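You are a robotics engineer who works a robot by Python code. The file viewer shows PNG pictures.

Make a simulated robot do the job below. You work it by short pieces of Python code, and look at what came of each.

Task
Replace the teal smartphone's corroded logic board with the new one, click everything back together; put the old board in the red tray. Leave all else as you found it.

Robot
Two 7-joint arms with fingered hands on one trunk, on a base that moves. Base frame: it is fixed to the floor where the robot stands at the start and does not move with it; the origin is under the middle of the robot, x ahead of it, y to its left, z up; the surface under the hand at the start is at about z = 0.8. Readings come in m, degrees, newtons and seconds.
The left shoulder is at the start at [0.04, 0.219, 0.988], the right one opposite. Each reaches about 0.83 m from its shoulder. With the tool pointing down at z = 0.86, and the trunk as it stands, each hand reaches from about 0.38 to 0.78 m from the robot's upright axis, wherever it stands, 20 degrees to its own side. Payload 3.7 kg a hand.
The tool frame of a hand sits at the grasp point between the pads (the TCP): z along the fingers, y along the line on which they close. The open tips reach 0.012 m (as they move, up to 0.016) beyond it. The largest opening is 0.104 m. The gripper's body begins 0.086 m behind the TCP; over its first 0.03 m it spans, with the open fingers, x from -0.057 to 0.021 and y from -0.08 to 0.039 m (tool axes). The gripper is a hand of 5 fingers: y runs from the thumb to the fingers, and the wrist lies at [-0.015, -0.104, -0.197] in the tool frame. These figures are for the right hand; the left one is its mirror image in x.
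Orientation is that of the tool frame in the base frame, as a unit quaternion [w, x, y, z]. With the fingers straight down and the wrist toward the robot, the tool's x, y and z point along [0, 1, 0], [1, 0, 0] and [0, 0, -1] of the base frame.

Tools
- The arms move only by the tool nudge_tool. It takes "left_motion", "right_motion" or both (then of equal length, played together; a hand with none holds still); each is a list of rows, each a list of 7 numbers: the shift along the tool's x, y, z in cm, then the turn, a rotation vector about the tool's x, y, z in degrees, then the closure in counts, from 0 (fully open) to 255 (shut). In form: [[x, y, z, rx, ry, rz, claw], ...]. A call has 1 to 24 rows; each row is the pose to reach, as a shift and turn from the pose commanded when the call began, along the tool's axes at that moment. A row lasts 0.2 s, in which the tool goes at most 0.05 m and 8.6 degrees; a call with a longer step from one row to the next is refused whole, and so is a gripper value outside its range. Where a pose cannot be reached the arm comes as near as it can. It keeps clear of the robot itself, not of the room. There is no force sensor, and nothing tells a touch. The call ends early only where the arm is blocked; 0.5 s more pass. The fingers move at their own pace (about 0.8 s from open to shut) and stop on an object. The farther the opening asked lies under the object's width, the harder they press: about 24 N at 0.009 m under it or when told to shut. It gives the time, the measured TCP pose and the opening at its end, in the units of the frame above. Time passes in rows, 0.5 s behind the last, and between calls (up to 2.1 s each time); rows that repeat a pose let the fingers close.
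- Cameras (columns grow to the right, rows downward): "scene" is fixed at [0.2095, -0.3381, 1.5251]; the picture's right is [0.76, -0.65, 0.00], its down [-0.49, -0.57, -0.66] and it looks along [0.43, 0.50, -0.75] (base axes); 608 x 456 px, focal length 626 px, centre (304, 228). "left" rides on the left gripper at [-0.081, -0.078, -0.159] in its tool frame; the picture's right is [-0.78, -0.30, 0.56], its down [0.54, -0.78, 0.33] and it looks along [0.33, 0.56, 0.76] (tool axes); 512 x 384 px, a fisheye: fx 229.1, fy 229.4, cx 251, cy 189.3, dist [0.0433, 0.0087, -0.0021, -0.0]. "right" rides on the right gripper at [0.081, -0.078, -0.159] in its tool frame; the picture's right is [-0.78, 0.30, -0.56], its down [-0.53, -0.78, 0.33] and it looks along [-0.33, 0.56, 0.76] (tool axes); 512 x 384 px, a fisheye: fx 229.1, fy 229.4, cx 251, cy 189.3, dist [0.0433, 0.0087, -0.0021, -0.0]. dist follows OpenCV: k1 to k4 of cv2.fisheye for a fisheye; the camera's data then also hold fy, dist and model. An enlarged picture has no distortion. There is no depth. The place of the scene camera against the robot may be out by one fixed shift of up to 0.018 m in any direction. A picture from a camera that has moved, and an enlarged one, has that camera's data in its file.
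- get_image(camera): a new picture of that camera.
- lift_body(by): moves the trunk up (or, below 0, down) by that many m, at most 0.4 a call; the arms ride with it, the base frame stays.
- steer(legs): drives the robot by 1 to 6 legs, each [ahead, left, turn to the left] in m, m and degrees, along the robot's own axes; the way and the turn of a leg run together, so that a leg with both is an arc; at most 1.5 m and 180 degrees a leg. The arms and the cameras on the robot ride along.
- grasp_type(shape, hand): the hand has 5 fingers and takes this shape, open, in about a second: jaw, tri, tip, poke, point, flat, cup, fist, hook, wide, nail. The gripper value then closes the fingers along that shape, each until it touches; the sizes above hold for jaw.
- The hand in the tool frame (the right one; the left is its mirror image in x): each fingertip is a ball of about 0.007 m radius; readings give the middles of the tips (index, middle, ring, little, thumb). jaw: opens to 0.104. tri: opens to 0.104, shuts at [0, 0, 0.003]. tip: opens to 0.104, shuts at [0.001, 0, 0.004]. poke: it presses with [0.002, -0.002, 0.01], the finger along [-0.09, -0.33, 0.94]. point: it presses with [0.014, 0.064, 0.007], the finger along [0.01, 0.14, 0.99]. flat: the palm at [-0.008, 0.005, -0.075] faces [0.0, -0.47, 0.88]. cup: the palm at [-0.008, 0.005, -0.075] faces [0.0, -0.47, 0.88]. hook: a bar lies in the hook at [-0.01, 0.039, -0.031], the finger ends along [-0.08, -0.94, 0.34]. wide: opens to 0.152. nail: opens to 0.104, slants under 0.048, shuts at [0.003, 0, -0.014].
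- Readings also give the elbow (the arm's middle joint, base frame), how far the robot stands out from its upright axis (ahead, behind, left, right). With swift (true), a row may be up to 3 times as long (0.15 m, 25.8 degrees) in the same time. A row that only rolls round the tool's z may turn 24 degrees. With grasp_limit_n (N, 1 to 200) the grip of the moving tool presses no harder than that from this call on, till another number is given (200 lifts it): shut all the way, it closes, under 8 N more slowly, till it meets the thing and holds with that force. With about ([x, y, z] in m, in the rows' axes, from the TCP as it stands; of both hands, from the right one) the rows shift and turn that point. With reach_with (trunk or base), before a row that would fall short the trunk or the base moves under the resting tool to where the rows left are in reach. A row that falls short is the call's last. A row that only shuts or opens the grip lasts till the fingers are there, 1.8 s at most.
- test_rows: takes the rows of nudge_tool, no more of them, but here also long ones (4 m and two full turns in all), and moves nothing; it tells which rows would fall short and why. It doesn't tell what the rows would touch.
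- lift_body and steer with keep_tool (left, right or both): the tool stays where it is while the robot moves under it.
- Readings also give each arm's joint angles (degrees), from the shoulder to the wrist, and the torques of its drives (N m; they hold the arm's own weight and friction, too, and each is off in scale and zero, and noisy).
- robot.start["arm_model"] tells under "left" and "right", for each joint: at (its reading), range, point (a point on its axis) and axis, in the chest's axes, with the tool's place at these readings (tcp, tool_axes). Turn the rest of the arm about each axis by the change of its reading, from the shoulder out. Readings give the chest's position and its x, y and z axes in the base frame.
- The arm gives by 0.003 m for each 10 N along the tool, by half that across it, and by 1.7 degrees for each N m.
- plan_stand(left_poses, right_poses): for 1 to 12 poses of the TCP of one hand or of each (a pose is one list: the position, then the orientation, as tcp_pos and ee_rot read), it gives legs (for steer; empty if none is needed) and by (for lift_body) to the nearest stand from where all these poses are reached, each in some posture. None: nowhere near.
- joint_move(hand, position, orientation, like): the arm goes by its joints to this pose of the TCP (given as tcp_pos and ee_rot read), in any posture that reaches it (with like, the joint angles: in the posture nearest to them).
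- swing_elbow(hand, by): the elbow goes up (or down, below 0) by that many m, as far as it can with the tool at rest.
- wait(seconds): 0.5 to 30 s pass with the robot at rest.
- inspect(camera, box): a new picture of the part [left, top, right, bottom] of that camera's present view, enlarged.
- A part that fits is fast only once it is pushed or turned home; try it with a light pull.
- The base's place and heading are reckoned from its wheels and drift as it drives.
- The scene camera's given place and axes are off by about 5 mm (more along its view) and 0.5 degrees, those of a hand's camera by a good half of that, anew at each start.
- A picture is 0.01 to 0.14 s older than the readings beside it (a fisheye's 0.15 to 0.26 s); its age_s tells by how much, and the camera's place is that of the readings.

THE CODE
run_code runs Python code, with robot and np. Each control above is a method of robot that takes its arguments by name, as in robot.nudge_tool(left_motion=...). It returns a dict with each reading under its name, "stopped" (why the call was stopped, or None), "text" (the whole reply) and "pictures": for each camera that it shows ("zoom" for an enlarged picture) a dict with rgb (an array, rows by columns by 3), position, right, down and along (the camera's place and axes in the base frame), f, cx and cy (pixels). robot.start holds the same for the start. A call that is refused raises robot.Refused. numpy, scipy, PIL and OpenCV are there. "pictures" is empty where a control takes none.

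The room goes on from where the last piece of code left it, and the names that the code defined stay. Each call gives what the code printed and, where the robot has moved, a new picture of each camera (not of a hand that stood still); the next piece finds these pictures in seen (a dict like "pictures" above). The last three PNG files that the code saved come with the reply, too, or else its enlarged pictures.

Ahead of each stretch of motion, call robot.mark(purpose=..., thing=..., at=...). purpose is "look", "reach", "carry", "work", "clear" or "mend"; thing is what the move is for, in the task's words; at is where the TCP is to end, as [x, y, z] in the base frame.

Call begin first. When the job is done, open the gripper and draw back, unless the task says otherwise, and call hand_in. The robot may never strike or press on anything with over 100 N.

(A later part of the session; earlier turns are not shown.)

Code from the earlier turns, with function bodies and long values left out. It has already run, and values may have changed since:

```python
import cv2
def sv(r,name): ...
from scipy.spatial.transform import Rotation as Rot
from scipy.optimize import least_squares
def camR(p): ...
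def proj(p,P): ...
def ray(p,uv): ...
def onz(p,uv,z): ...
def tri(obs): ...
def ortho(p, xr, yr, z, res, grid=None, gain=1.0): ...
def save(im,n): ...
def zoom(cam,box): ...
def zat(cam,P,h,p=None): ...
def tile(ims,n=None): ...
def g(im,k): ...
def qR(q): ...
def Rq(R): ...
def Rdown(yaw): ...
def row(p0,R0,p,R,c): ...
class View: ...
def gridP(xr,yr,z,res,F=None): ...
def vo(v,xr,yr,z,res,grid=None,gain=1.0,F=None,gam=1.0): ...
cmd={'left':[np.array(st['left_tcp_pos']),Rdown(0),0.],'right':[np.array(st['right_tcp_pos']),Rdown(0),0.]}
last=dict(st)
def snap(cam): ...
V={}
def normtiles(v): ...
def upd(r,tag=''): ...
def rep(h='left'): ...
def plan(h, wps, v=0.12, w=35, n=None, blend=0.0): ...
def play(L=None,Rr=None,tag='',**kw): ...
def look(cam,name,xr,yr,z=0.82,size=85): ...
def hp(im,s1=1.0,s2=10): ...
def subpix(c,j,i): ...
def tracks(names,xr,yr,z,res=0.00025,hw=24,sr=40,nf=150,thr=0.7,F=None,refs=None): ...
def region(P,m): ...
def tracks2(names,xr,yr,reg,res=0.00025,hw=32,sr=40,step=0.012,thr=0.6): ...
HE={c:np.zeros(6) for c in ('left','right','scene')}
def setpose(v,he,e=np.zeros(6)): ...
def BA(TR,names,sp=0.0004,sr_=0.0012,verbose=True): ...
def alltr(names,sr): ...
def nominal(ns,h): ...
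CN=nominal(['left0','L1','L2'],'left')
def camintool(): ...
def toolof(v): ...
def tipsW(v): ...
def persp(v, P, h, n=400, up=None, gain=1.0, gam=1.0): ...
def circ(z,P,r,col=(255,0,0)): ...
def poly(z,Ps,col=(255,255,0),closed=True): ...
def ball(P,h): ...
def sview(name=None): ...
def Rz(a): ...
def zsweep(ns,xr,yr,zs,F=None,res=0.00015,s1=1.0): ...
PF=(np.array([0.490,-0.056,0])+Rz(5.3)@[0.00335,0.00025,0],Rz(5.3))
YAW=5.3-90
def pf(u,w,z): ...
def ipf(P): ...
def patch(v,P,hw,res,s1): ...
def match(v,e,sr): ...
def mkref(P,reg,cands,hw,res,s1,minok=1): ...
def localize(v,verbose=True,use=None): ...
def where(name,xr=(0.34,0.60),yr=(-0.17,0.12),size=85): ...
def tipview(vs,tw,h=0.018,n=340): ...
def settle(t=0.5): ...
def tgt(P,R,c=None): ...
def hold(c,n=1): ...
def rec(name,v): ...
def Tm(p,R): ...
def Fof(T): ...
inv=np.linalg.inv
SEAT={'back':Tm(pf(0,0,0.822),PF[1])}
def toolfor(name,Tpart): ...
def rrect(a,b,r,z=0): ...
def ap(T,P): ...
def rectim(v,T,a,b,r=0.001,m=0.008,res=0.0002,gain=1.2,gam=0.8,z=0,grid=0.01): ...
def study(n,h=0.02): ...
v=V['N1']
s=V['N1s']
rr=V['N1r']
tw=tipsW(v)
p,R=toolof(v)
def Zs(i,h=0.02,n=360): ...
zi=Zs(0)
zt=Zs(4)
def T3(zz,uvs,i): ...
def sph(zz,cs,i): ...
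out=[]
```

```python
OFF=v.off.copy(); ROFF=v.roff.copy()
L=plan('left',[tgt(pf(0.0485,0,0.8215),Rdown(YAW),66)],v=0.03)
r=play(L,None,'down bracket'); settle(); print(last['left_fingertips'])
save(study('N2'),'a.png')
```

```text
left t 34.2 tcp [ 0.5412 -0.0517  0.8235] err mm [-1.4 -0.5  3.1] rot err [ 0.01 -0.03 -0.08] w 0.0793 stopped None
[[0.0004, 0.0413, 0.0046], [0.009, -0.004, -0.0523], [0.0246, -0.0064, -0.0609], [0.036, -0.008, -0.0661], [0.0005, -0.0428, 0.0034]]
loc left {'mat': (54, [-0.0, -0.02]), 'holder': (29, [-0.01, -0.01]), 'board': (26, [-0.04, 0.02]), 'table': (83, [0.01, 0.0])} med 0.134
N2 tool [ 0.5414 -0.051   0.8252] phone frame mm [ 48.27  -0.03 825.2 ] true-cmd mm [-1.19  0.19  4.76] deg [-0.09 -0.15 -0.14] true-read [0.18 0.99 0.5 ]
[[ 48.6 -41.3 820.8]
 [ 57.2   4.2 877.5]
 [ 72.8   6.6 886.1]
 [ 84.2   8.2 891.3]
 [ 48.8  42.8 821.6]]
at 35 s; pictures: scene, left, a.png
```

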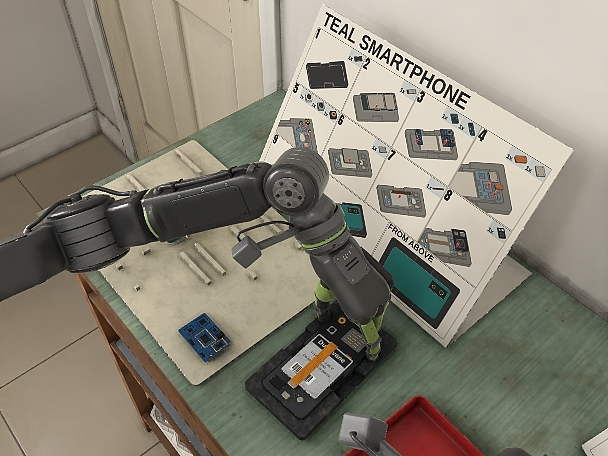

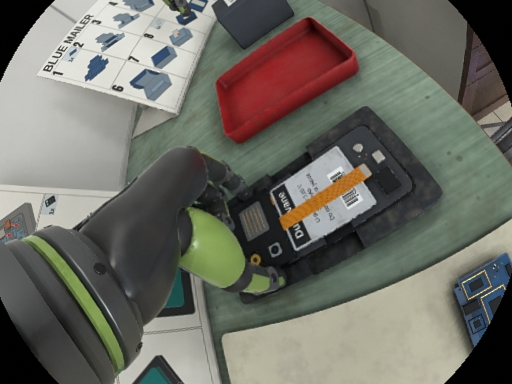

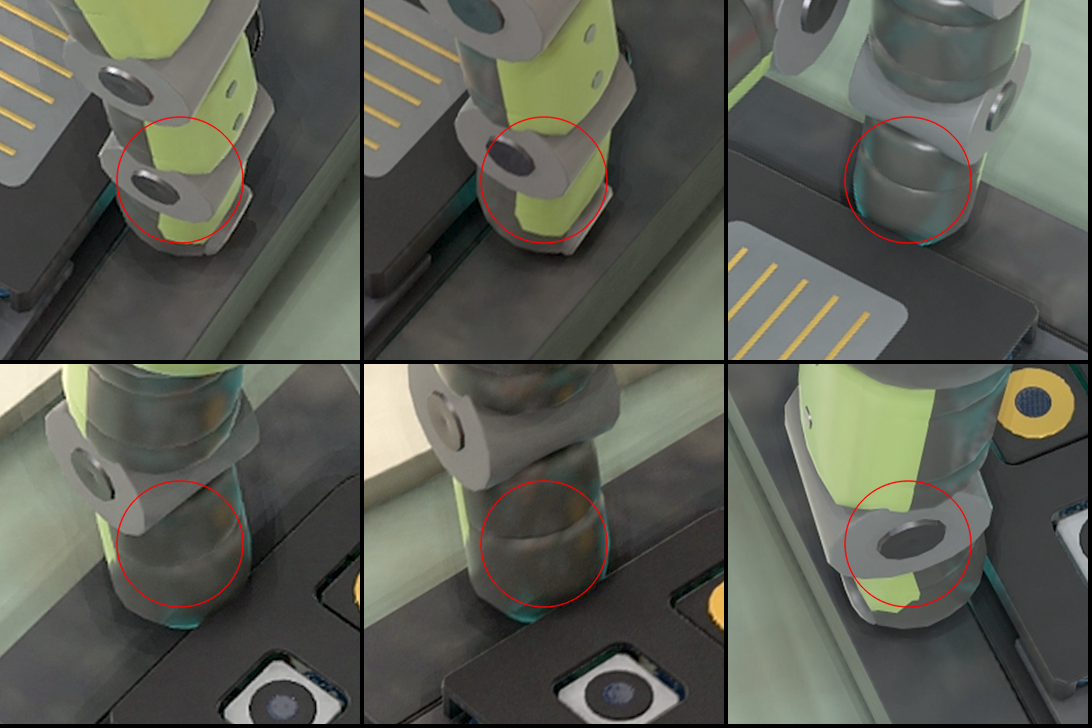

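```python
v=V['N2']; s=V['N2s']; rr=V['N2r']; tw=tipsW(v); p,R=toolof(v)
zi=Zs(0); zt=Zs(4)
print('index DIP hub',T3(zi,[(156,186),(146,156),(273,104)],0))
print('thumb IP hub',T3(zt,[(92,107),(81,57),(183,177)],4))
print(np.round(ipf(tw)*1000,1))
# scene camera check against the map
s.area((0.38,0.6),(-0.14,0.1),0.81,70); normtiles(s); print(localize(s)); 
zi=Zs(0); print('index DIP hub',T3(zi,[(156,186),(146,156),(273,104)],0))
save(np.zeros((8,8,3),np.uint8),'a.png')
```

```text
index DIP hub (array([ -9.8,   2.9, -15.4]), array([0.26, 0.25, 0.03]))
thumb IP hub (array([-10. ,  -4.2, -21.2]), array([0.32, 0.11, 0.25]))
[[ 48.6 -41.3 820.8]
 [ 57.2   4.2 877.5]
 [ 72.8   6.6 886.1]
 [ 84.2   8.2 891.3]
 [ 48.8  42.8 821.6]]
loc scene {'mat': (76, [0.0, -0.01]), 'holder': (31, [0.05, 0.1]), 'board': (30, [-0.03, 0.02]), 'table': (57, [0.01, -0.03])} med 0.144
[ 0.0005 -0.0002  0.0001  0.0002  0.0005  0.0002]
index DIP hub (array([ -9.8,   2.9, -15.4]), array([0.27, 0.25, 0.03]))
at 35 s; pictures: a.png
```

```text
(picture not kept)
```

```python
r=play(hold(255,1),None,'grip bracket 2',grasp_limit_n=200); print(last['left_fingertips']); 
L=plan('left',[(cmd['left'][0]+[0,0,0.0025],None,None)],n=2)
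r=play(L,None,'unload'); settle(); print(last['left_fingertips'],last['left_gripper_width'])
save(study('N3'),'a.png')
```

```text
left t 35.4 tcp [ 0.5414 -0.0519  0.8244] err mm [-1.2 -0.7  4. ] rot err [-0.1  -0.03 -0.08] w 0.0719 stopped None
[[-0.0004, 0.039, 0.0033], [0.0087, -0.0037, -0.0546], [0.0247, -0.0052, -0.0619], [0.0371, -0.0072, -0.0672], [-0.0012, -0.0402, 0.0032]]
left t 36.2 tcp [ 0.5413 -0.0519  0.8243] err mm [-1.3 -0.7  1.4] rot err [-0.1  -0.03 -0.08] w 0.0718 stopped None
[[-0.0005, 0.0395, 0.0034], [0.0082, -0.0039, -0.0511], [0.0253, -0.0078, -0.0602], [0.0355, -0.0072, -0.0653], [-0.0002, -0.0416, 0.0015]] 0.0718
loc left {'mat': (55, [-0.02, 0.01]), 'holder': (28, [-0.0, -0.01]), 'board': (26, [-0.03, 0.03]), 'table': (82, [0.02, -0.01])} med 0.13
N3 tool [ 0.5415 -0.0511  0.8248] phone frame mm [ 48.43  -0.12 824.78] true-cmd mm [-1.03  0.12  1.84] deg [-0.13 -0.06 -0.15] true-read [0.24 0.82 0.48]
[[ 47.9 -39.6 821.6]
 [ 56.6   4.  875.9]
 [ 73.7   7.9 885. ]
 [ 83.9   7.3 890.1]
 [ 48.3  41.5 823.1]]
at 37 s; pictures: scene, left, a.png
```

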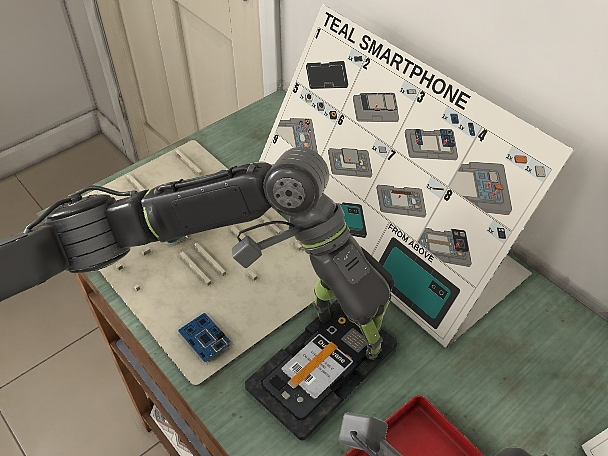

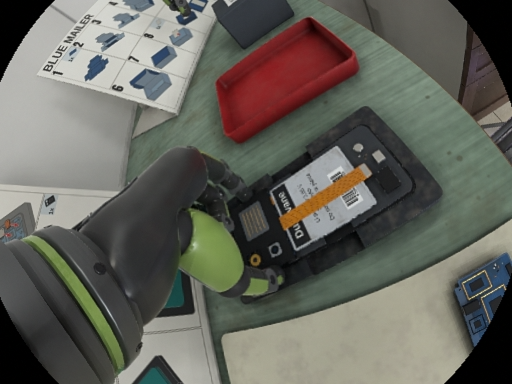

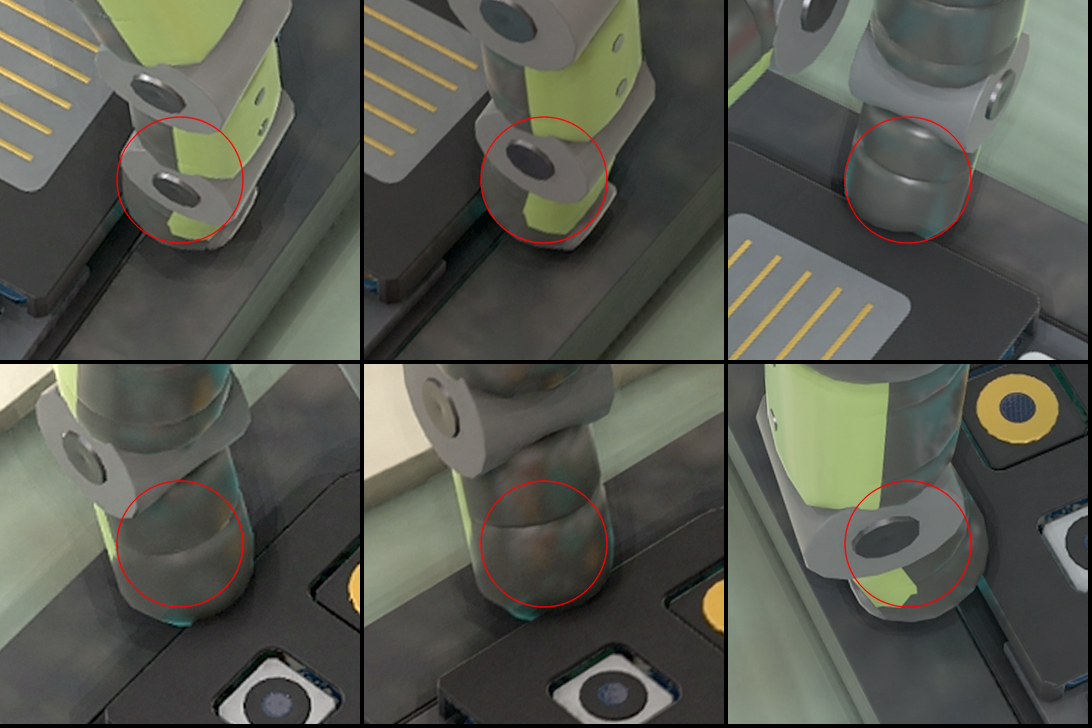

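```python
rec('bracket_in',V['N3'])
def tq(): return np.array(last['left_joint torques'])
def brief(): 
    t=np.array(last['left_fingertips']); print('  z',last['left_tcp_pos'][2],'cmd',round(cmd['left'][0][2],4),'idx',t[0],'th',t[4],'tq',tq())
brief()
robot.mark(purpose='work',thing='board cover: pull it out',at=list(pf(0.049,0,0.836)))
for k in range(2):
    r=play(plan('left',[(cmd['left'][0]+[0,0,0.002],None,None)],n=1),None,'pull'); brief()
s=sview('S8'); s.area((0.49,0.59),(-0.12,0.01),0.82,70); normtiles(s)
v=snap('left'); setpose(v,HE['left']); v.cover(ball(pf(0.05,0,0.83),0.05)); normtiles(v)
save(tile([persp(q,pf(0.045,0,0.825),0.055,560,gain=1.3,gam=0.7)['rgb'] for q in (s,v)]),'a.png')
```

```text
z 0.8243 cmd 0.8229 idx [-0.0005  0.0395  0.0034] th [-0.0002 -0.0416  0.0015] tq [17.2  -1.3   7.14  3.4   0.48  0.81 -0.04]
left t 37.4 tcp [ 0.5421 -0.0513  0.8266] err mm [-0.5 -0.1  1.7] rot err [ 0.01 -0.03 -0.08] w 0.0718 stopped None
  z 0.8266 cmd 0.8249 idx [0.0003 0.0385 0.0033] th [-0.0001 -0.0405  0.002 ] tq [17.31 -1.74  6.99  3.58  0.57  0.67 -0.02]
left t 38.2 tcp [ 0.542 -0.05   0.829] err mm [-0.6  1.2  2.1] rot err [-0.1  -0.03 -0.08] w 0.0718 stopped None
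  z 0.829 cmd 0.8269 idx [-0.0005  0.0384  0.0037] th [-0.0002 -0.0365  0.0017] tq [16.72 -0.28  6.41  2.91  0.33  0.59 -0.02]
at 38 s; pictures: scene, left, a.png
```

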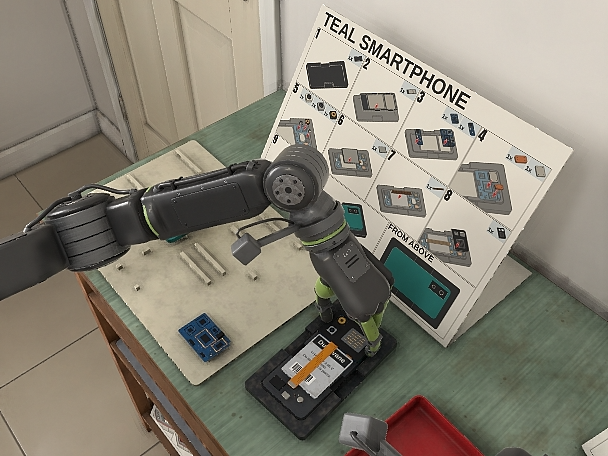

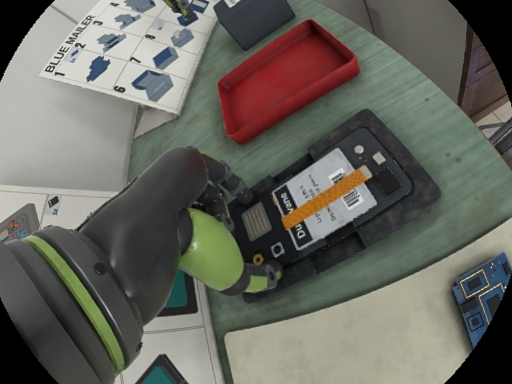

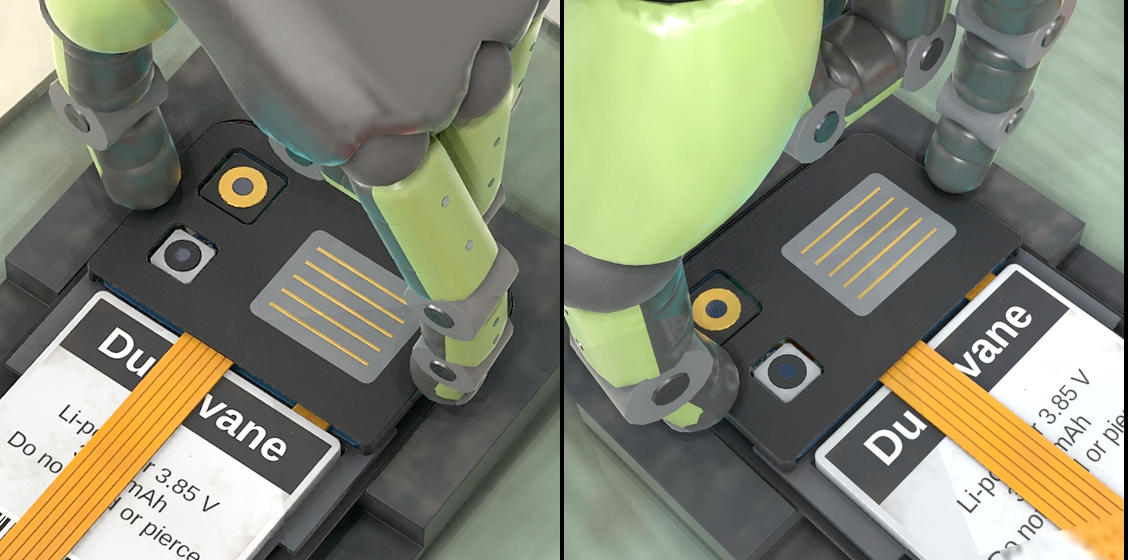

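```python
robot.mark(purpose='mend',thing='board cover: get the nails under its edge',at=list(pf(0.049,0,0.845)))
L=hold(55)+plan('left',[(cmd['left'][0]+[0,0,0.016],None,None)],n=3); L=[(a,b,55) for a,b,c in L]; L+=[(L[-1][0],L[-1][1],140)]
r=play(L,None,'up'); settle(); brief(); print(last['left_gripper_width'])
save(study('N4'),'a.png')
```

```text
left t 41.2 tcp [ 0.5411 -0.0491  0.8446] err mm [-1.5  2.1  1.7] rot err [-0.1  -0.03 -0.08] w 0.0463 stopped None
  z 0.8446 cmd 0.8429 idx [-0.001   0.0299 -0.0146] th [-0.0007 -0.0308 -0.0143] tq [17.21 -0.22  7.04  3.6   0.47  0.75 -0.03]
0.0465
loc left {'mat': (61, [-0.01, -0.01]), 'holder': (35, [-0.0, -0.02]), 'board': (42, [0.02, 0.01]), 'table': (79, [0.01, -0.01])} med 0.122
N4 tool [ 0.542  -0.0494  0.8444] phone frame mm [ 49.04   1.47 844.37] true-cmd mm [-0.57  1.76  1.43] deg [-0.09 -0.07 -0.13] true-read [ 0.9  -0.35 -0.23]
[[ 48.  -28.4 859.1]
 [ 58.4   5.5 891.3]
 [ 72.6   9.3 899.6]
 [ 84.7   9.2 905.3]
 [ 48.4  32.3 858.6]]
at 42 s; pictures: scene, left, a.png
```

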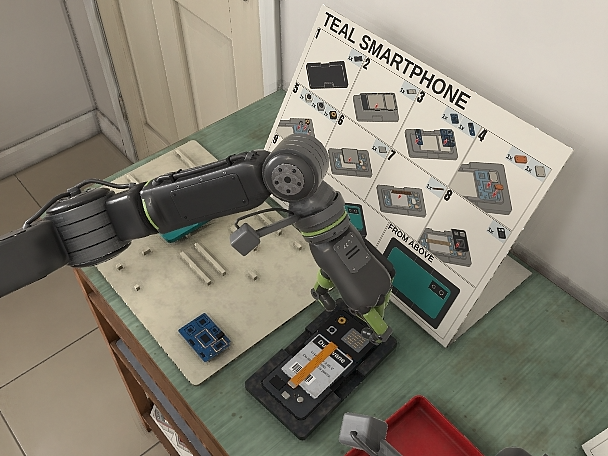

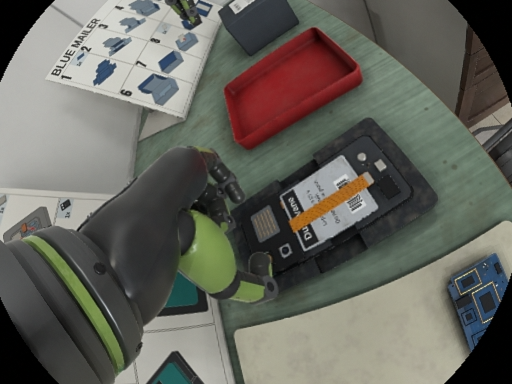

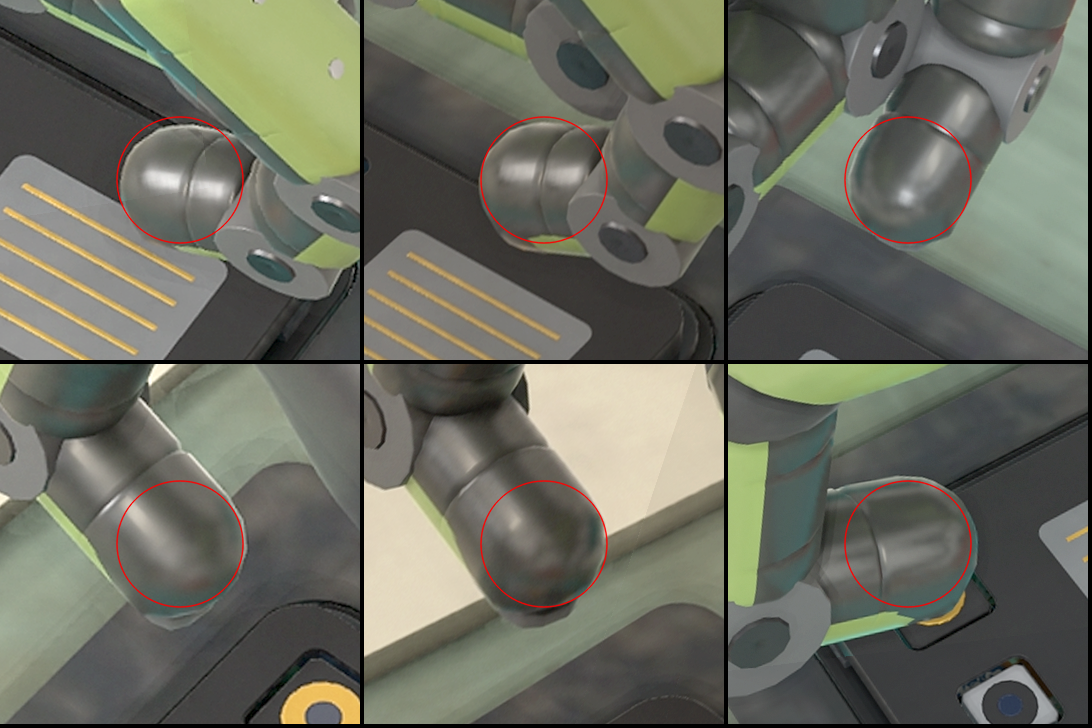

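```python
v=V['N4']; s=V['N4s']; rr=V['N4r']; tw=tipsW(v); p,R=toolof(v)
zi=Zs(0); zt=Zs(4)
print('index DIP hub',T3(zi,[(271,265),(259,241),(311,90)],0))
print('thumb IP hub',T3(zt,[None,(8,62),(32,278)],4))
out=[]
for i in (0,4):
    for q in (s,rr,v):
        z=persp(q,tw[i]-[0,0,0.003],0.011,440,gain=1.4,gam=0.6); out.append(z['rgb'])
save(tile(out,3),'a.png')
```

```text
index DIP hub (array([-6.6, 16. , -5.2]), array([0.36, 0.34, 0.23]))
thumb IP hub (array([ -6.4, -21.4,  -7.7]), array([0.06, 0.06]))
at 42 s; pictures: a.png
```

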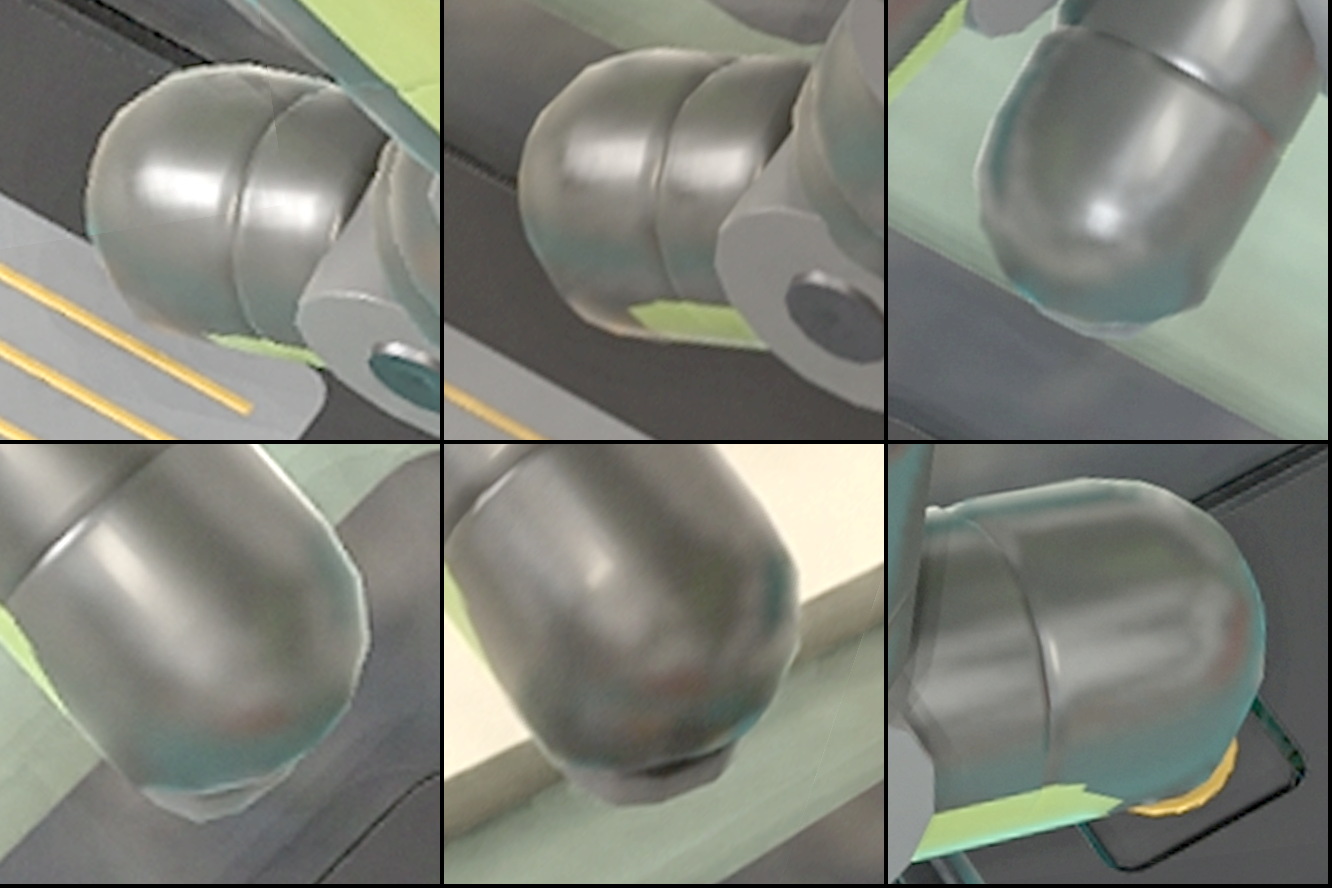

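```python
def cw(w): return 255*(1-w/0.104)
def Rroll(yaw,roll=0,pitch=0):  # roll>0: index side lower; pitch about the pinch axis
    return Rdown(yaw)@Rot.from_euler('xy',[roll,pitch],degrees=True).as_matrix()
NAILPT=np.array([-0.001,0,-0.006])
def nailpose(P,R): return np.array(P)-R@NAILPT
Rb=Rroll(5.3,3.1); print(Rb@[0,1,0])
Pb=pf(0.0497,-0.009,0.81705)
OFF=np.array([-0.0005,0.0005,0.001]); ROFF=np.zeros(3)
r=play(plan('left',[tgt(nailpose(Pb+[0,0,0.012],Rb),Rb,cw(0.0455))],v=0.05,w=50),None,'turn'); settle(); brief()
v=where('N5',(0.38,0.61),(-0.17,0.12)); tw=tipsW(v); print(np.round(ipf(tw)*1000,1))
z=persp(v,pf(0.05,-0.009,0.823),0.05,700,gain=1.3,gam=0.7)
for i in(0,4): circ(z,tw[i],0.007)
save(z['rgb'],'a.png')
```

```text
[ 0.9943  0.0922 -0.0541]
Traceback (most recent call last):
  File "code37", line 10, in <module>
    r=play(plan('left',[tgt(nailpose(Pb+[0,0,0.012],Rb),Rb,cw(0.0455))],v=0.05,w=50),None,'turn'); settle(); brief()
  File "code11", line 40, in play
    r=robot.nudge_tool(**a,**kw)
Refused: row 5 steps farther than a row can; nothing moved
at 42 s; pictures: scene
```

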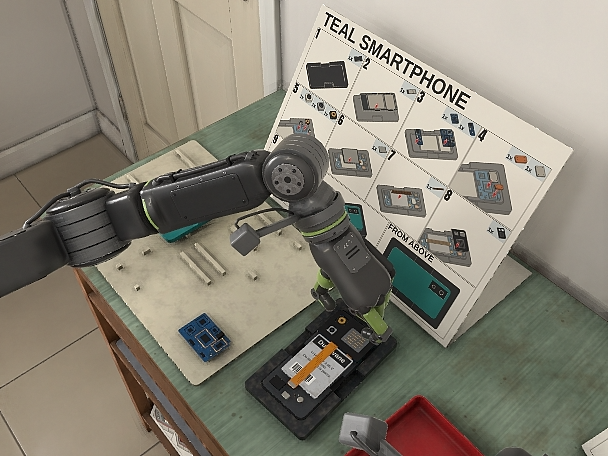

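```python
r=play(plan('left',[tgt(nailpose(Pb+[0,0,0.012],Rb),Rb,cw(0.0455))],v=0.05,w=40),None,'turn'); settle(); brief()
v=where('N5',(0.38,0.61),(-0.17,0.12)); tw=tipsW(v); print(np.round(ipf(tw)*1000,1))
z=persp(v,pf(0.05,-0.009,0.823),0.05,700,gain=1.3,gam=0.7)
for i in(0,4): circ(z,tw[i],0.007)
save(z['rgb'],'a.png')
```

```text
left t 45.2 tcp [ 0.543  -0.0588  0.823 ] err mm [-0.7  0.5  0.9] rot err [ 0.23 -0.25 -0.12] w 0.0465 stopped None
  z 0.8224 cmd 0.8221 idx [-0.001   0.0299 -0.0146] th [-0.0007 -0.0308 -0.0143] tq [15.72 -1.27  7.53  2.3  -0.61  0.37 -0.03]
loc left {'mat': (44, [-0.02, -0.03]), 'holder': (27, [-0.08, 0.18]), 'board': (2, [-0.06, -0.21]), 'table': (75, [0.03, -0.0])} med 0.149
N5 tool [ 0.5419 -0.0577  0.8238] phone frame mm [ 48.13  -6.77 823.81] true-cmd mm [-1.85  1.61  1.75] deg [ 0.16  0.02 -0.14] true-read [-0.54  0.36  1.41]
[[ 78.8  -7.9 836.8]
 [ 46.8   2.5 870.9]
 [ 43.6  16.7 879.4]
 [ 44.   28.8 885.1]
 [ 18.1  -7.4 839.7]]
at 46 s; pictures: scene, left, a.png
```

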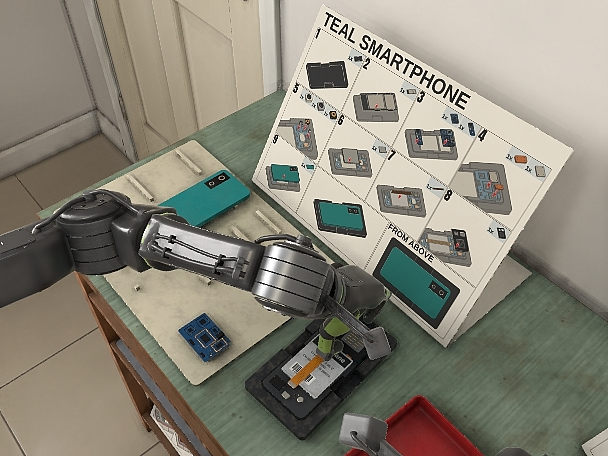

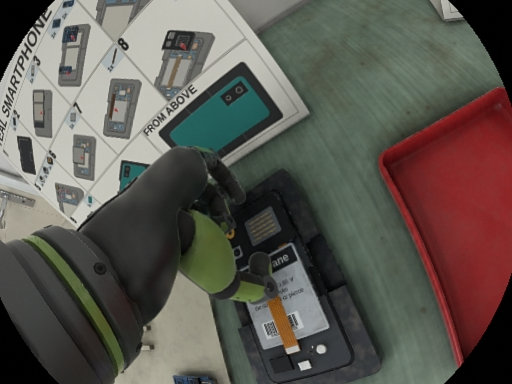

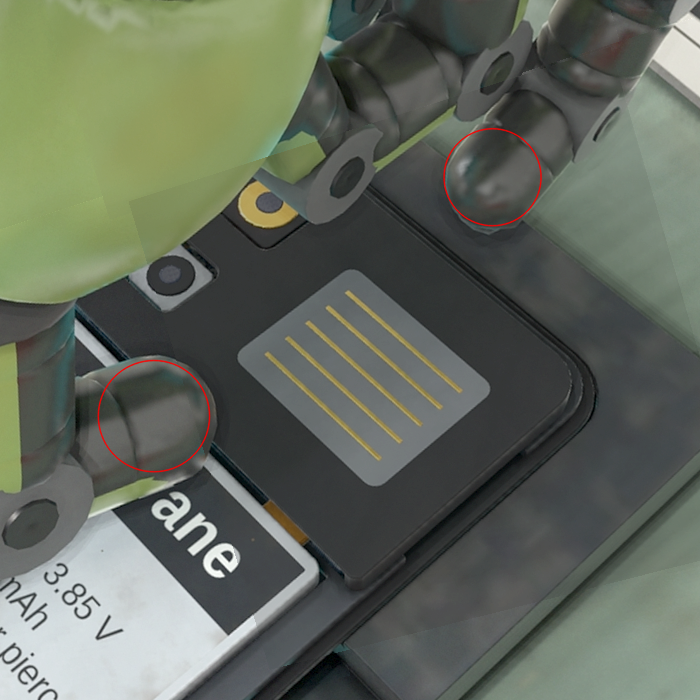

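```python
OFF=v.off.copy(); ROFF=v.roff.copy()
L=plan('left',[tgt(nailpose(pf(0.0494,-0.009,0.81705-0.0012),Rb),Rb)],v=0.025); e=L[-1]; L+=[e,(e[0],e[1],255)]
r=play(L,None,'nail bracket',grasp_limit_n=10); brief()
v=where('N6',(0.42,0.61),(-0.17,0.05)); tw=tipsW(v); print(np.round(ipf(tw)*1000,1)); rec('bracket_in',v)
s=sview('N6s'); s.cover(ball(pf(0.03,-0.009,0.823),0.03),60); normtiles(s)
out=[]
for q,P in ((v,tw[0]),(v,tw[4]),(s,tw[4])):
    z=persp(q,P-[0,0,0.003],0.016,420,gain=1.3,gam=0.7); out.append(z['rgb'])
save(tile(out),'a.png')
```

```text
left t 48.0 tcp [ 0.5453 -0.0591  0.8119] err mm [0.5 1.4 3.8] rot err [ 0.31 -0.15 -0.17] w 0.0406 stopped None
  z 0.8119 cmd 0.8081 idx [-0.0012  0.027  -0.0144] th [-0.0008 -0.0281 -0.0142] tq [14.54 -1.02  6.38  1.85 -0.35  0.26 -0.12]
loc left {'mat': (35, [0.02, -0.01]), 'holder': (22, [-0.1, 0.08]), 'table': (67, [0.01, -0.01])} med 0.142
N6 tool [ 0.5439 -0.0592  0.8113] phone frame mm [ 49.99  -8.45 811.32] true-cmd mm [-0.89  1.24  3.21] deg [ 0.33 -0.05 -0.31] true-read [-1.43 -0.14 -0.58]
[[ 77.7  -9.8 824.3]
 [ 49.4  -0.1 865.6]
 [ 45.7  16.8 872.1]
 [ 46.9  27.4 878.7]
 [ 22.7  -9.2 827. ]]
at 48 s; pictures: scene, left, a.png
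```

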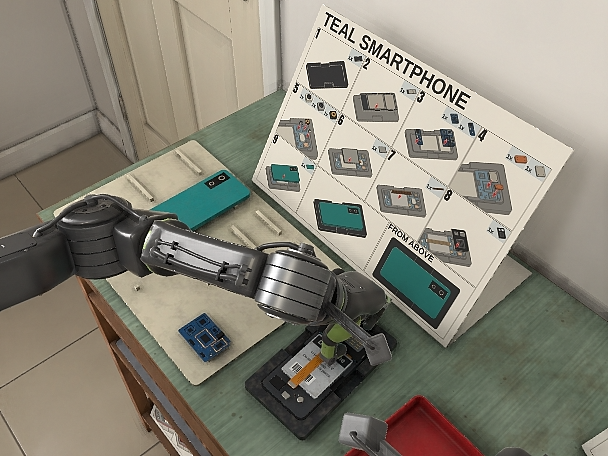

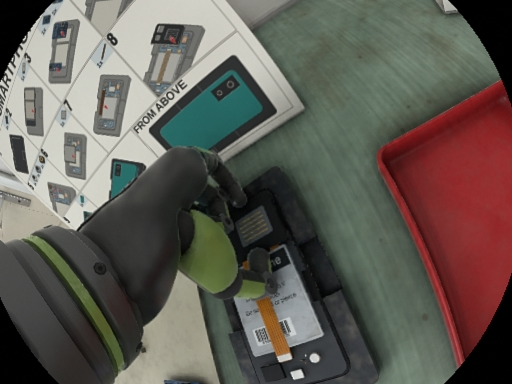

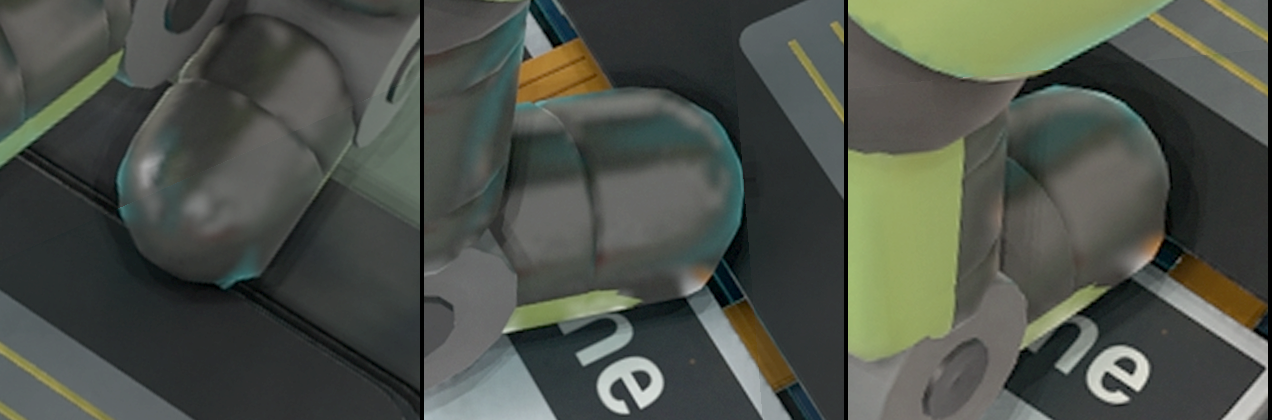

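```python
robot.mark(purpose='work',thing='board cover: pull it out',at=list(pf(0.05,-0.009,0.824)))
c0=cmd['left'][0].copy(); R0=cmd['left'][1]
r=play([(c0+[0,0,d],R0,255) for d in (0.005,0.010,0.014)],None,'pull bracket'); brief()
s=sview('S8'); s.area((0.49,0.59),(-0.12,0.01),0.82,70); normtiles(s)
v=snap('left'); setpose(v,HE['left']); v.cover(ball(pf(0.05,0,0.83),0.05)); normtiles(v)
save(tile([persp(q,pf(0.045,0,0.825),0.055,560,gain=1.3,gam=0.7)['rgb'] for q in (s,v)]),'a.png')
```

```text
left t 49.2 tcp [ 0.5442 -0.0589  0.8228] err mm [-0.6  1.6  0.7] rot err [ 0.14  0.   -0.25] w 0.0253 stopped None
  z 0.8228 cmd 0.8221 idx [-0.0018  0.0175 -0.0137] th [-0.0018 -0.0199 -0.0142] tq [15.82 -1.    7.35  2.41 -0.6   0.27 -0.03]
at 50 s; pictures: scene, left, a.png
```

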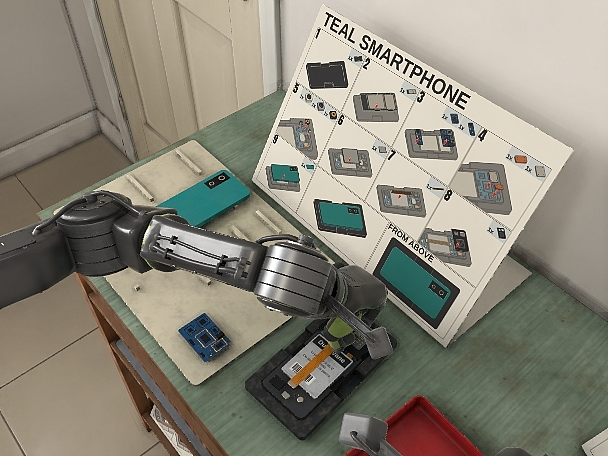

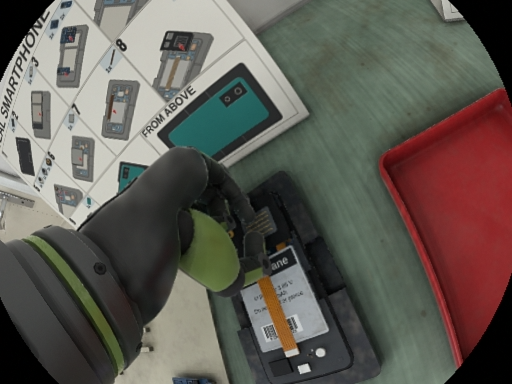

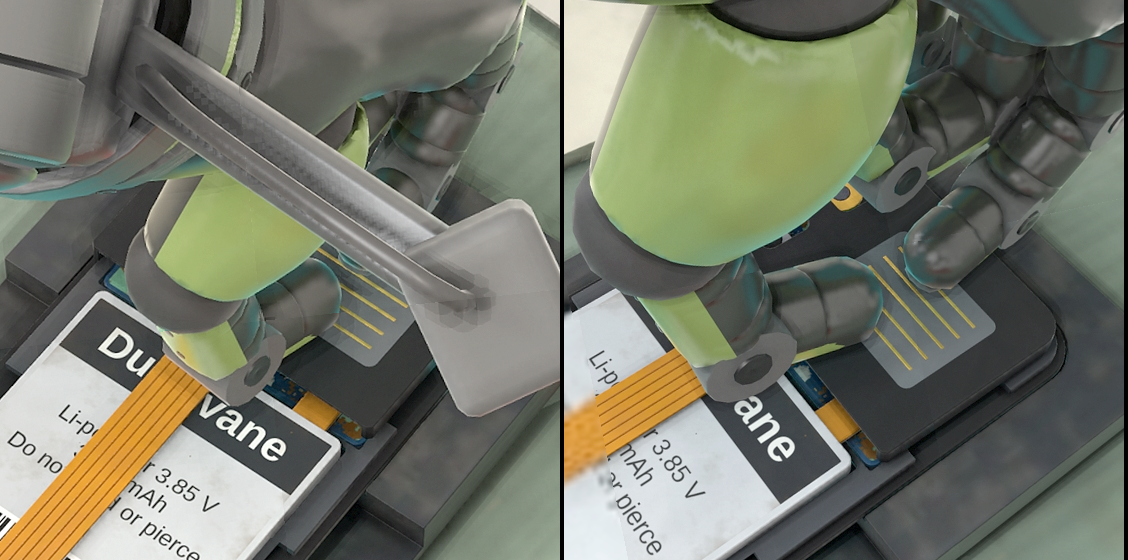

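```python
robot.mark(purpose='mend',thing='board cover lying loose on the phone',at=list(pf(0.05,0,0.835)))
Rn=Rdown(YAW)
OFF=np.array([-0.001,0.0005,0.001]); ROFF=np.zeros(3)
r=play(plan('left',[(cmd['left'][0]+[0,0,0.018],None,cw(0.05)),tgt(pf(0.05,0,0.848),Rn,cw(0.083))],v=0.05,w=40,blend=0.1),None,'turn back'); settle(); brief()
v=where('N7',(0.40,0.61),(-0.15,0.10))
s=sview('N7s'); s.area((0.49,0.60),(-0.12,0.01),0.82,60); normtiles(s)
rr=snap('right'); rr.p,rr.R=V['R2'].p,V['R2'].R; rr.area((0.49,0.60),(-0.12,0.01),0.82,45); normtiles(rr); V['N7r']=rr
ZZ=[persp(q,pf(0.05,0,0.822),0.05,600,gain=1.4,gam=0.65) for q in (s,v)]
save(tile([z['rgb'] for z in ZZ]),'a.png')
```

```text
left t 53.9 tcp [ 0.544  -0.0505  0.8485] err mm [-0.1  0.8  1.5] rot err [ 0.    0.   -0.03] w 0.082 stopped None
  z 0.8476 cmd 0.847 idx [0.0001 0.0481 0.004 ] th [-0.0002 -0.05    0.002 ] tq [16.33  0.01  7.55  2.65  0.49  0.7   0.02]
loc left {'mat': (75, [-0.0, -0.01]), 'holder': (35, [-0.02, -0.03]), 'board': (45, [-0.03, 0.03]), 'table': (80, [0.02, -0.01])} med 0.116
N7 tool [ 0.5432 -0.0495  0.8489] phone frame mm [ 50.25   1.26 848.9 ] true-cmd mm [-0.86  1.78  1.9 ] deg [ 0.15 -0.11 -0.07] true-read [-0.27 -0.14  1.3 ]
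at 54 s; pictures: scene, left, a.png
```

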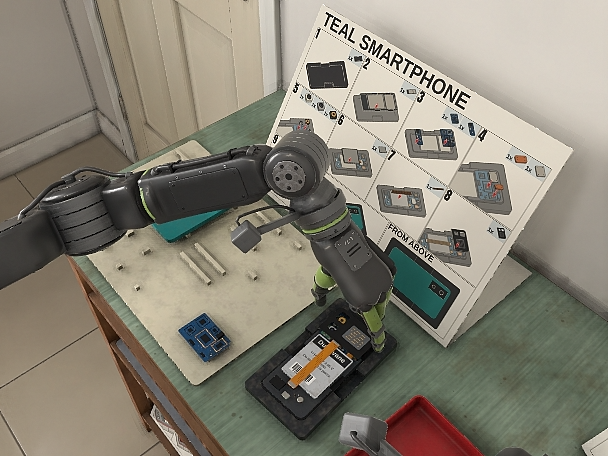

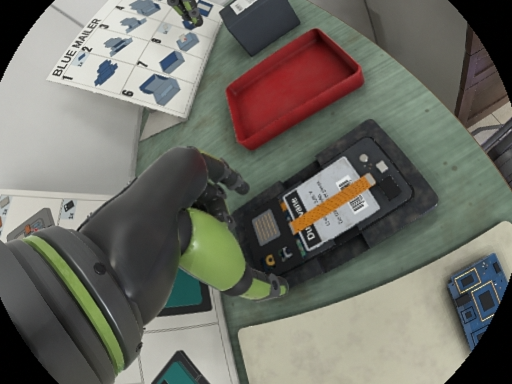

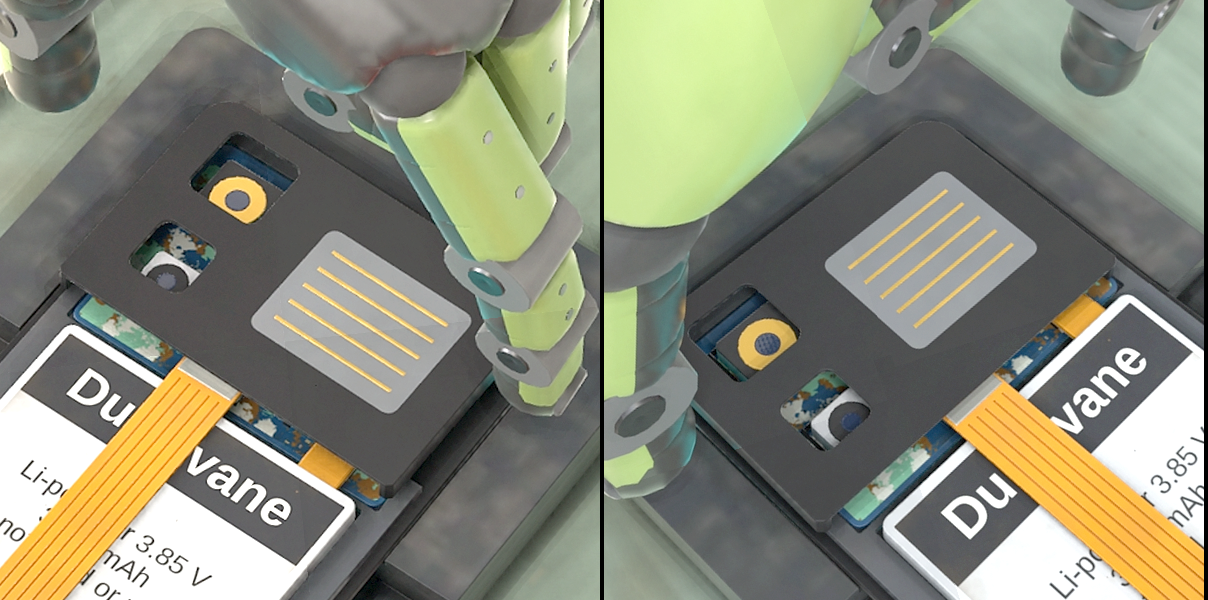

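```python
PART={}
def ppatch(v,T,P,hw,res,s1,s2=12):
    t=(np.arange(-hw-14,hw+15))*res; Y,X=np.meshgrid(-t,-t); im=v.sample(ap(T,np.array(P)+np.stack([X,Y,0*X],-1))); a,m=hp(im,s1,s2)
    return a[14:-14,14:-14],m[14:-14,14:-14]
def mkpart(name,v,T,pts,hw=24,res=0.00012,s1=1.2,add=False):
    L=[dict(P=np.array(list(P)+[0]*(3-len(P)),float),hw=hw,res=res,s1=s1) for P in pts]
    for e in L: e['T']=ppatch(v,T,e['P'],hw,res,s1)[0]
    PART[name]=(PART[name] if add else [])+L
def pose6(T):
    q=ipf(T[:3,3])*1000; return 'uwz %s  base %s  rot(deg; base) %s'%(np.round(q,2),np.round(T[:3,3],4),np.round(np.degrees(Rot.from_matrix(T[:3,:3]).as_rotvec()),2))
def fitpart(name,views,T0,srs=(40,10,6),sp=0.003,sr_=5,thr=0.6,verbose=True):
    T=T0.copy(); sig=np.concatenate([np.ones(3)*sp,np.radians(np.ones(3)*sr_)]); x=np.zeros(6)
    mk=lambda x:T0@Tm(x[:3],Rot.from_rotvec(x[3:]).as_matrix())
    for sr in srs:
        O=[];Dd=[];Ps=[];vi=[]
        for k,v in enumerate(views):
            for e in PART[name]:
                B,m=ppatch(v,T,e['P'],e['hw']+sr,e['res'],e['s1']); cc=cv2.matchTemplate(B,e['T'],cv2.TM_CCOEFF_NORMED); j,i=np.unravel_index(np.argmax(cc),cc.shape)
                if cc[j,i]<thr or j in(0,cc.shape[0]-1) or i in(0,cc.shape[1]-1): continue
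                dj,di=subpix(cc,j,i); X=ap(T,e['P']+np.array([-(j+dj-sr),-(i+di-sr),0])*e['res']); O.append(v.p); Dd.append(X-v.p); Ps.append(e['P']); vi.append(k)
        if len(Ps)<2: print('fitpart: too few',len(Ps)); return T
        O,Dd,Ps,vi=map(np.array,(O,Dd,Ps,vi)); w=np.ones(len(Ps))
        def rs(x):
            Ti=inv(mk(x)); o=ap(Ti,O); d=Dd@Ti[:3,:3].T; return o[:,:2]+d[:,:2]*((Ps[:,2]-o[:,2])/d[:,2])[:,None]-Ps[:,:2]
        for sc in (0.003,0.001,0.0005,0.00025,0.00015):
            q=least_squares(lambda x:np.concatenate([(rs(x)*np.sqrt(w)[:,None]).ravel()/0.0001,x/sig]),x,x_scale=1e-3); x=q.x; r=np.linalg.norm(rs(x),axis=1); w=1/(1+(r/sc)**2)**2
        T=mk(x)
    if verbose: print(name,'fit n',[(int((r[vi==k]<0.00025).sum()),int((vi==k).sum())) for k in range(len(views))],'med',round(np.median(r)*1000,3),'delta mm/deg',np.round(x[:3]*1000,2),np.round(np.degrees(x[3:]),2),'\n  ',pose6(T))
    return T
SEAT['bracket']=Tm(pf(0.050,0,0.8203),PF[1])
pts=[(u-0.05,w) for u in (0.039,0.044,0.050,0.056,0.061) for w in (0.002,-0.0255)]
mkpart('bracket',V['S4'],SEAT['bracket'],pts,hw=30)
print('check on seated views'); fitpart('bracket',[V['S4'],V['L6'],V['R2']],SEAT['bracket'],srs=(8,6))
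Tb=fitpart('bracket',[s,v,rr],SEAT['bracket']@Tm([0.004,0,0.001],np.eye(3)),srs=(22,10,6))
save(tile([rectim(q,Tb,0.046,0.0694,0.004,0.01,0.00018,1.5,0.6) for q in (s,v)]),'a.png')
```

```text
check on seated views
bracket fit n [(10, 10), (10, 10), (10, 10)] med 0.04 delta mm/deg [0.02 0.   0.03] [ 0.16 -0.15 -0.01] 
   uwz [ 50.02   0.   820.33]  base [ 0.5431 -0.0508  0.8203]  rot(deg; base) [ 0.16 -0.14  5.29]
bracket fit n [(0, 10), (10, 10), (10, 10)] med 0.134 delta mm/deg [-0.57  1.95  0.03] [ 0.97 -0.05 -0.77] 
   uwz [ 53.43   1.95 821.33]  base [ 0.5463 -0.0486  0.8213]  rot(deg; base) [ 0.97 -0.    4.53]
at 54 s; pictures: a.png
```

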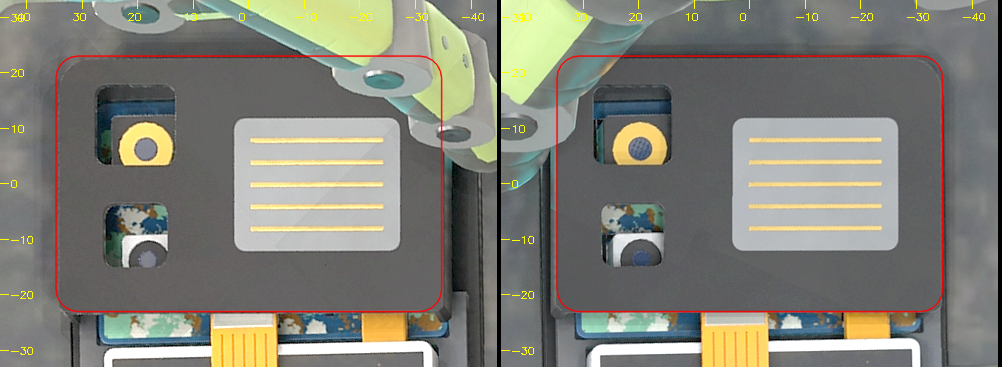

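```python
Tb=fitpart('bracket',[s,v],Tb,srs=(10,6))
for n in ['L3c','L4','L5','L6','L7','N1','N2','N3','N4','N5','N6','N7']:
    q=V[n]; p,R=toolof(q); Rr=q.R0@CN[1].T; pr=q.p0-Rr@CN[0]
    print(n,'true-read mm',np.round((p-pr)*1000,2),'deg',np.round(np.degrees(Rot.from_matrix(R@Rr.T).as_rotvec()),2),' true-cmd',np.round(q.off*1000,2))
save(np.zeros((8,8,3),np.uint8),'a.png')
```

```text
bracket fit n [(10, 10), (10, 10)] med 0.039 delta mm/deg [ 0.29 -0.28 -0.65] [-0.24 -0.04 -0.13] 
   uwz [ 53.72   1.67 820.68]  base [ 0.5466 -0.0488  0.8207]  rot(deg; base) [ 0.74 -0.06  4.4 ]
L3c true-read mm [0.21 0.4  0.8 ] deg [ 0.04 -0.09 -0.14]  true-cmd [-1.42 -0.09  1.34]
L4 true-read mm [0.71 1.37 0.97] deg [ 0.14 -0.12 -0.17]  true-cmd [-0.94  0.05  0.57]
L5 true-read mm [-0.49  0.09  0.54] deg [-0.02 -0.01 -0.2 ]  true-cmd [-0.74 -0.33 -0.94]
L6 true-read mm [-0.28  1.12  0.92] deg [ 0.02 -0.06 -0.15]  true-cmd [-1.31 -0.82  0.69]
L7 true-read mm [0.63 0.71 1.34] deg [-0.04 -0.05 -0.21]  true-cmd [-1.31 -1.01  3.13]
N1 true-read mm [0.19 0.23 2.13] deg [ 0.06 -0.23 -0.11]  true-cmd [-0.97  0.25  1.06]
N2 true-read mm [0.2  0.33 1.99] deg [ 0.07 -0.14 -0.12]  true-cmd [-1.19  0.19  4.76]
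N3 true-read mm [0.23 0.21 1.88] deg [ 0.03 -0.12 -0.15]  true-cmd [-1.03  0.12  1.84]
N4 true-read mm [-0.82  1.04  0.56] deg [ 0.03 -0.09 -0.14]  true-cmd [-0.57  1.76  1.43]
N5 true-read mm [-0.21  0.63  0.38] deg [ 0.21  0.12 -0.13]  true-cmd [-1.85  1.61  1.75]
N6 true-read mm [0.41 0.51 1.1 ] deg [ 0.09  0.05 -0.14]  true-cmd [-0.89  1.24  3.21]
N7 true-read mm [-0.11 -0.43  0.3 ] deg [ 0.05 -0.15 -0.2 ]  true-cmd [-0.86  1.78  1.9 ]
at 54 s; pictures: a.png
```

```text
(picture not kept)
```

```python
OFF=np.array([-0.001,0.001,0.0013]); ROFF=np.array([0,0,-0.1])
Rg=Rdown(4.4-90); Pg=pf(0.0542,0.0015,0.8238)
L=plan('left',[tgt(Pg,Rg,cw(0.076))],v=0.03); e=L[-1]; L+=[e,(e[0],e[1],255)]
r=play(L,None,'grip loose bracket',grasp_limit_n=6); brief()
c0=cmd['left'][0].copy(); R0=cmd['left'][1]
r=play([(c0+[0,0,d],R0,255) for d in (0.004,0.009,0.014)],None,'lift bracket'); brief()
v=where('N8',(0.42,0.61),(-0.15,0.08)); s=sview('N8s'); s.area((0.49,0.60),(-0.12,0.01),0.83,60); normtiles(s)
Tb2=fitpart('bracket',[s,v],Tm([0,0,0.012],np.eye(3))@Tb,srs=(16,10,6))
save(tile([persp(q,pf(0.05,0,0.828),0.055,560,gain=1.3,gam=0.7)['rgb'] for q in (s,v)]),'a.png')
```

```text
left t 57.0 tcp [ 0.5455 -0.048   0.8241] err mm [-2.6  1.9  1.6] rot err [ 0.11  0.   -0.14] w 0.0674 stopped None
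  z 0.8241 cmd 0.8225 idx [-0.0001  0.0359 -0.0014] th [-0.0004 -0.0383  0.0005] tq [15.98  0.    6.34  2.96  0.31  0.6  -0.12]
left t 58.6 tcp [ 0.5461 -0.0496  0.838 ] err mm [-2.   0.3  1.5] rot err [ 0.23  0.01 -0.14] w 0.0655 stopped None
  z 0.838 cmd 0.8365 idx [-0.0007  0.0365 -0.0017] th [ 0.0001 -0.039  -0.0003] tq [17.9  -0.36  6.99  3.58  0.46  0.68 -0.03]
loc left {'mat': (66, [-0.02, -0.0]), 'holder': (29, [-0.03, -0.02]), 'board': (23, [0.03, 0.01]), 'table': (59, [0.02, -0.0])} med 0.137
N8 tool [ 0.5471 -0.0487  0.8377] phone frame mm [ 54.13   1.7  837.68] true-cmd mm [-1.09  1.2   1.18] deg [ 0.27  0.08 -0.18] true-read [ 0.95  0.86 -0.32]
bracket fit n [(7, 7), (0, 0)] med 0.019 delta mm/deg [ 0.37 -1.84  0.58] [ 2.95 -1.57 -0.03] 
   uwz [ 54.06  -0.18 833.24]  base [ 0.5472 -0.0506  0.8332]  rot(deg; base) [ 3.75 -1.52  4.36]
at 59 s; pictures: scene, left, a.png
```

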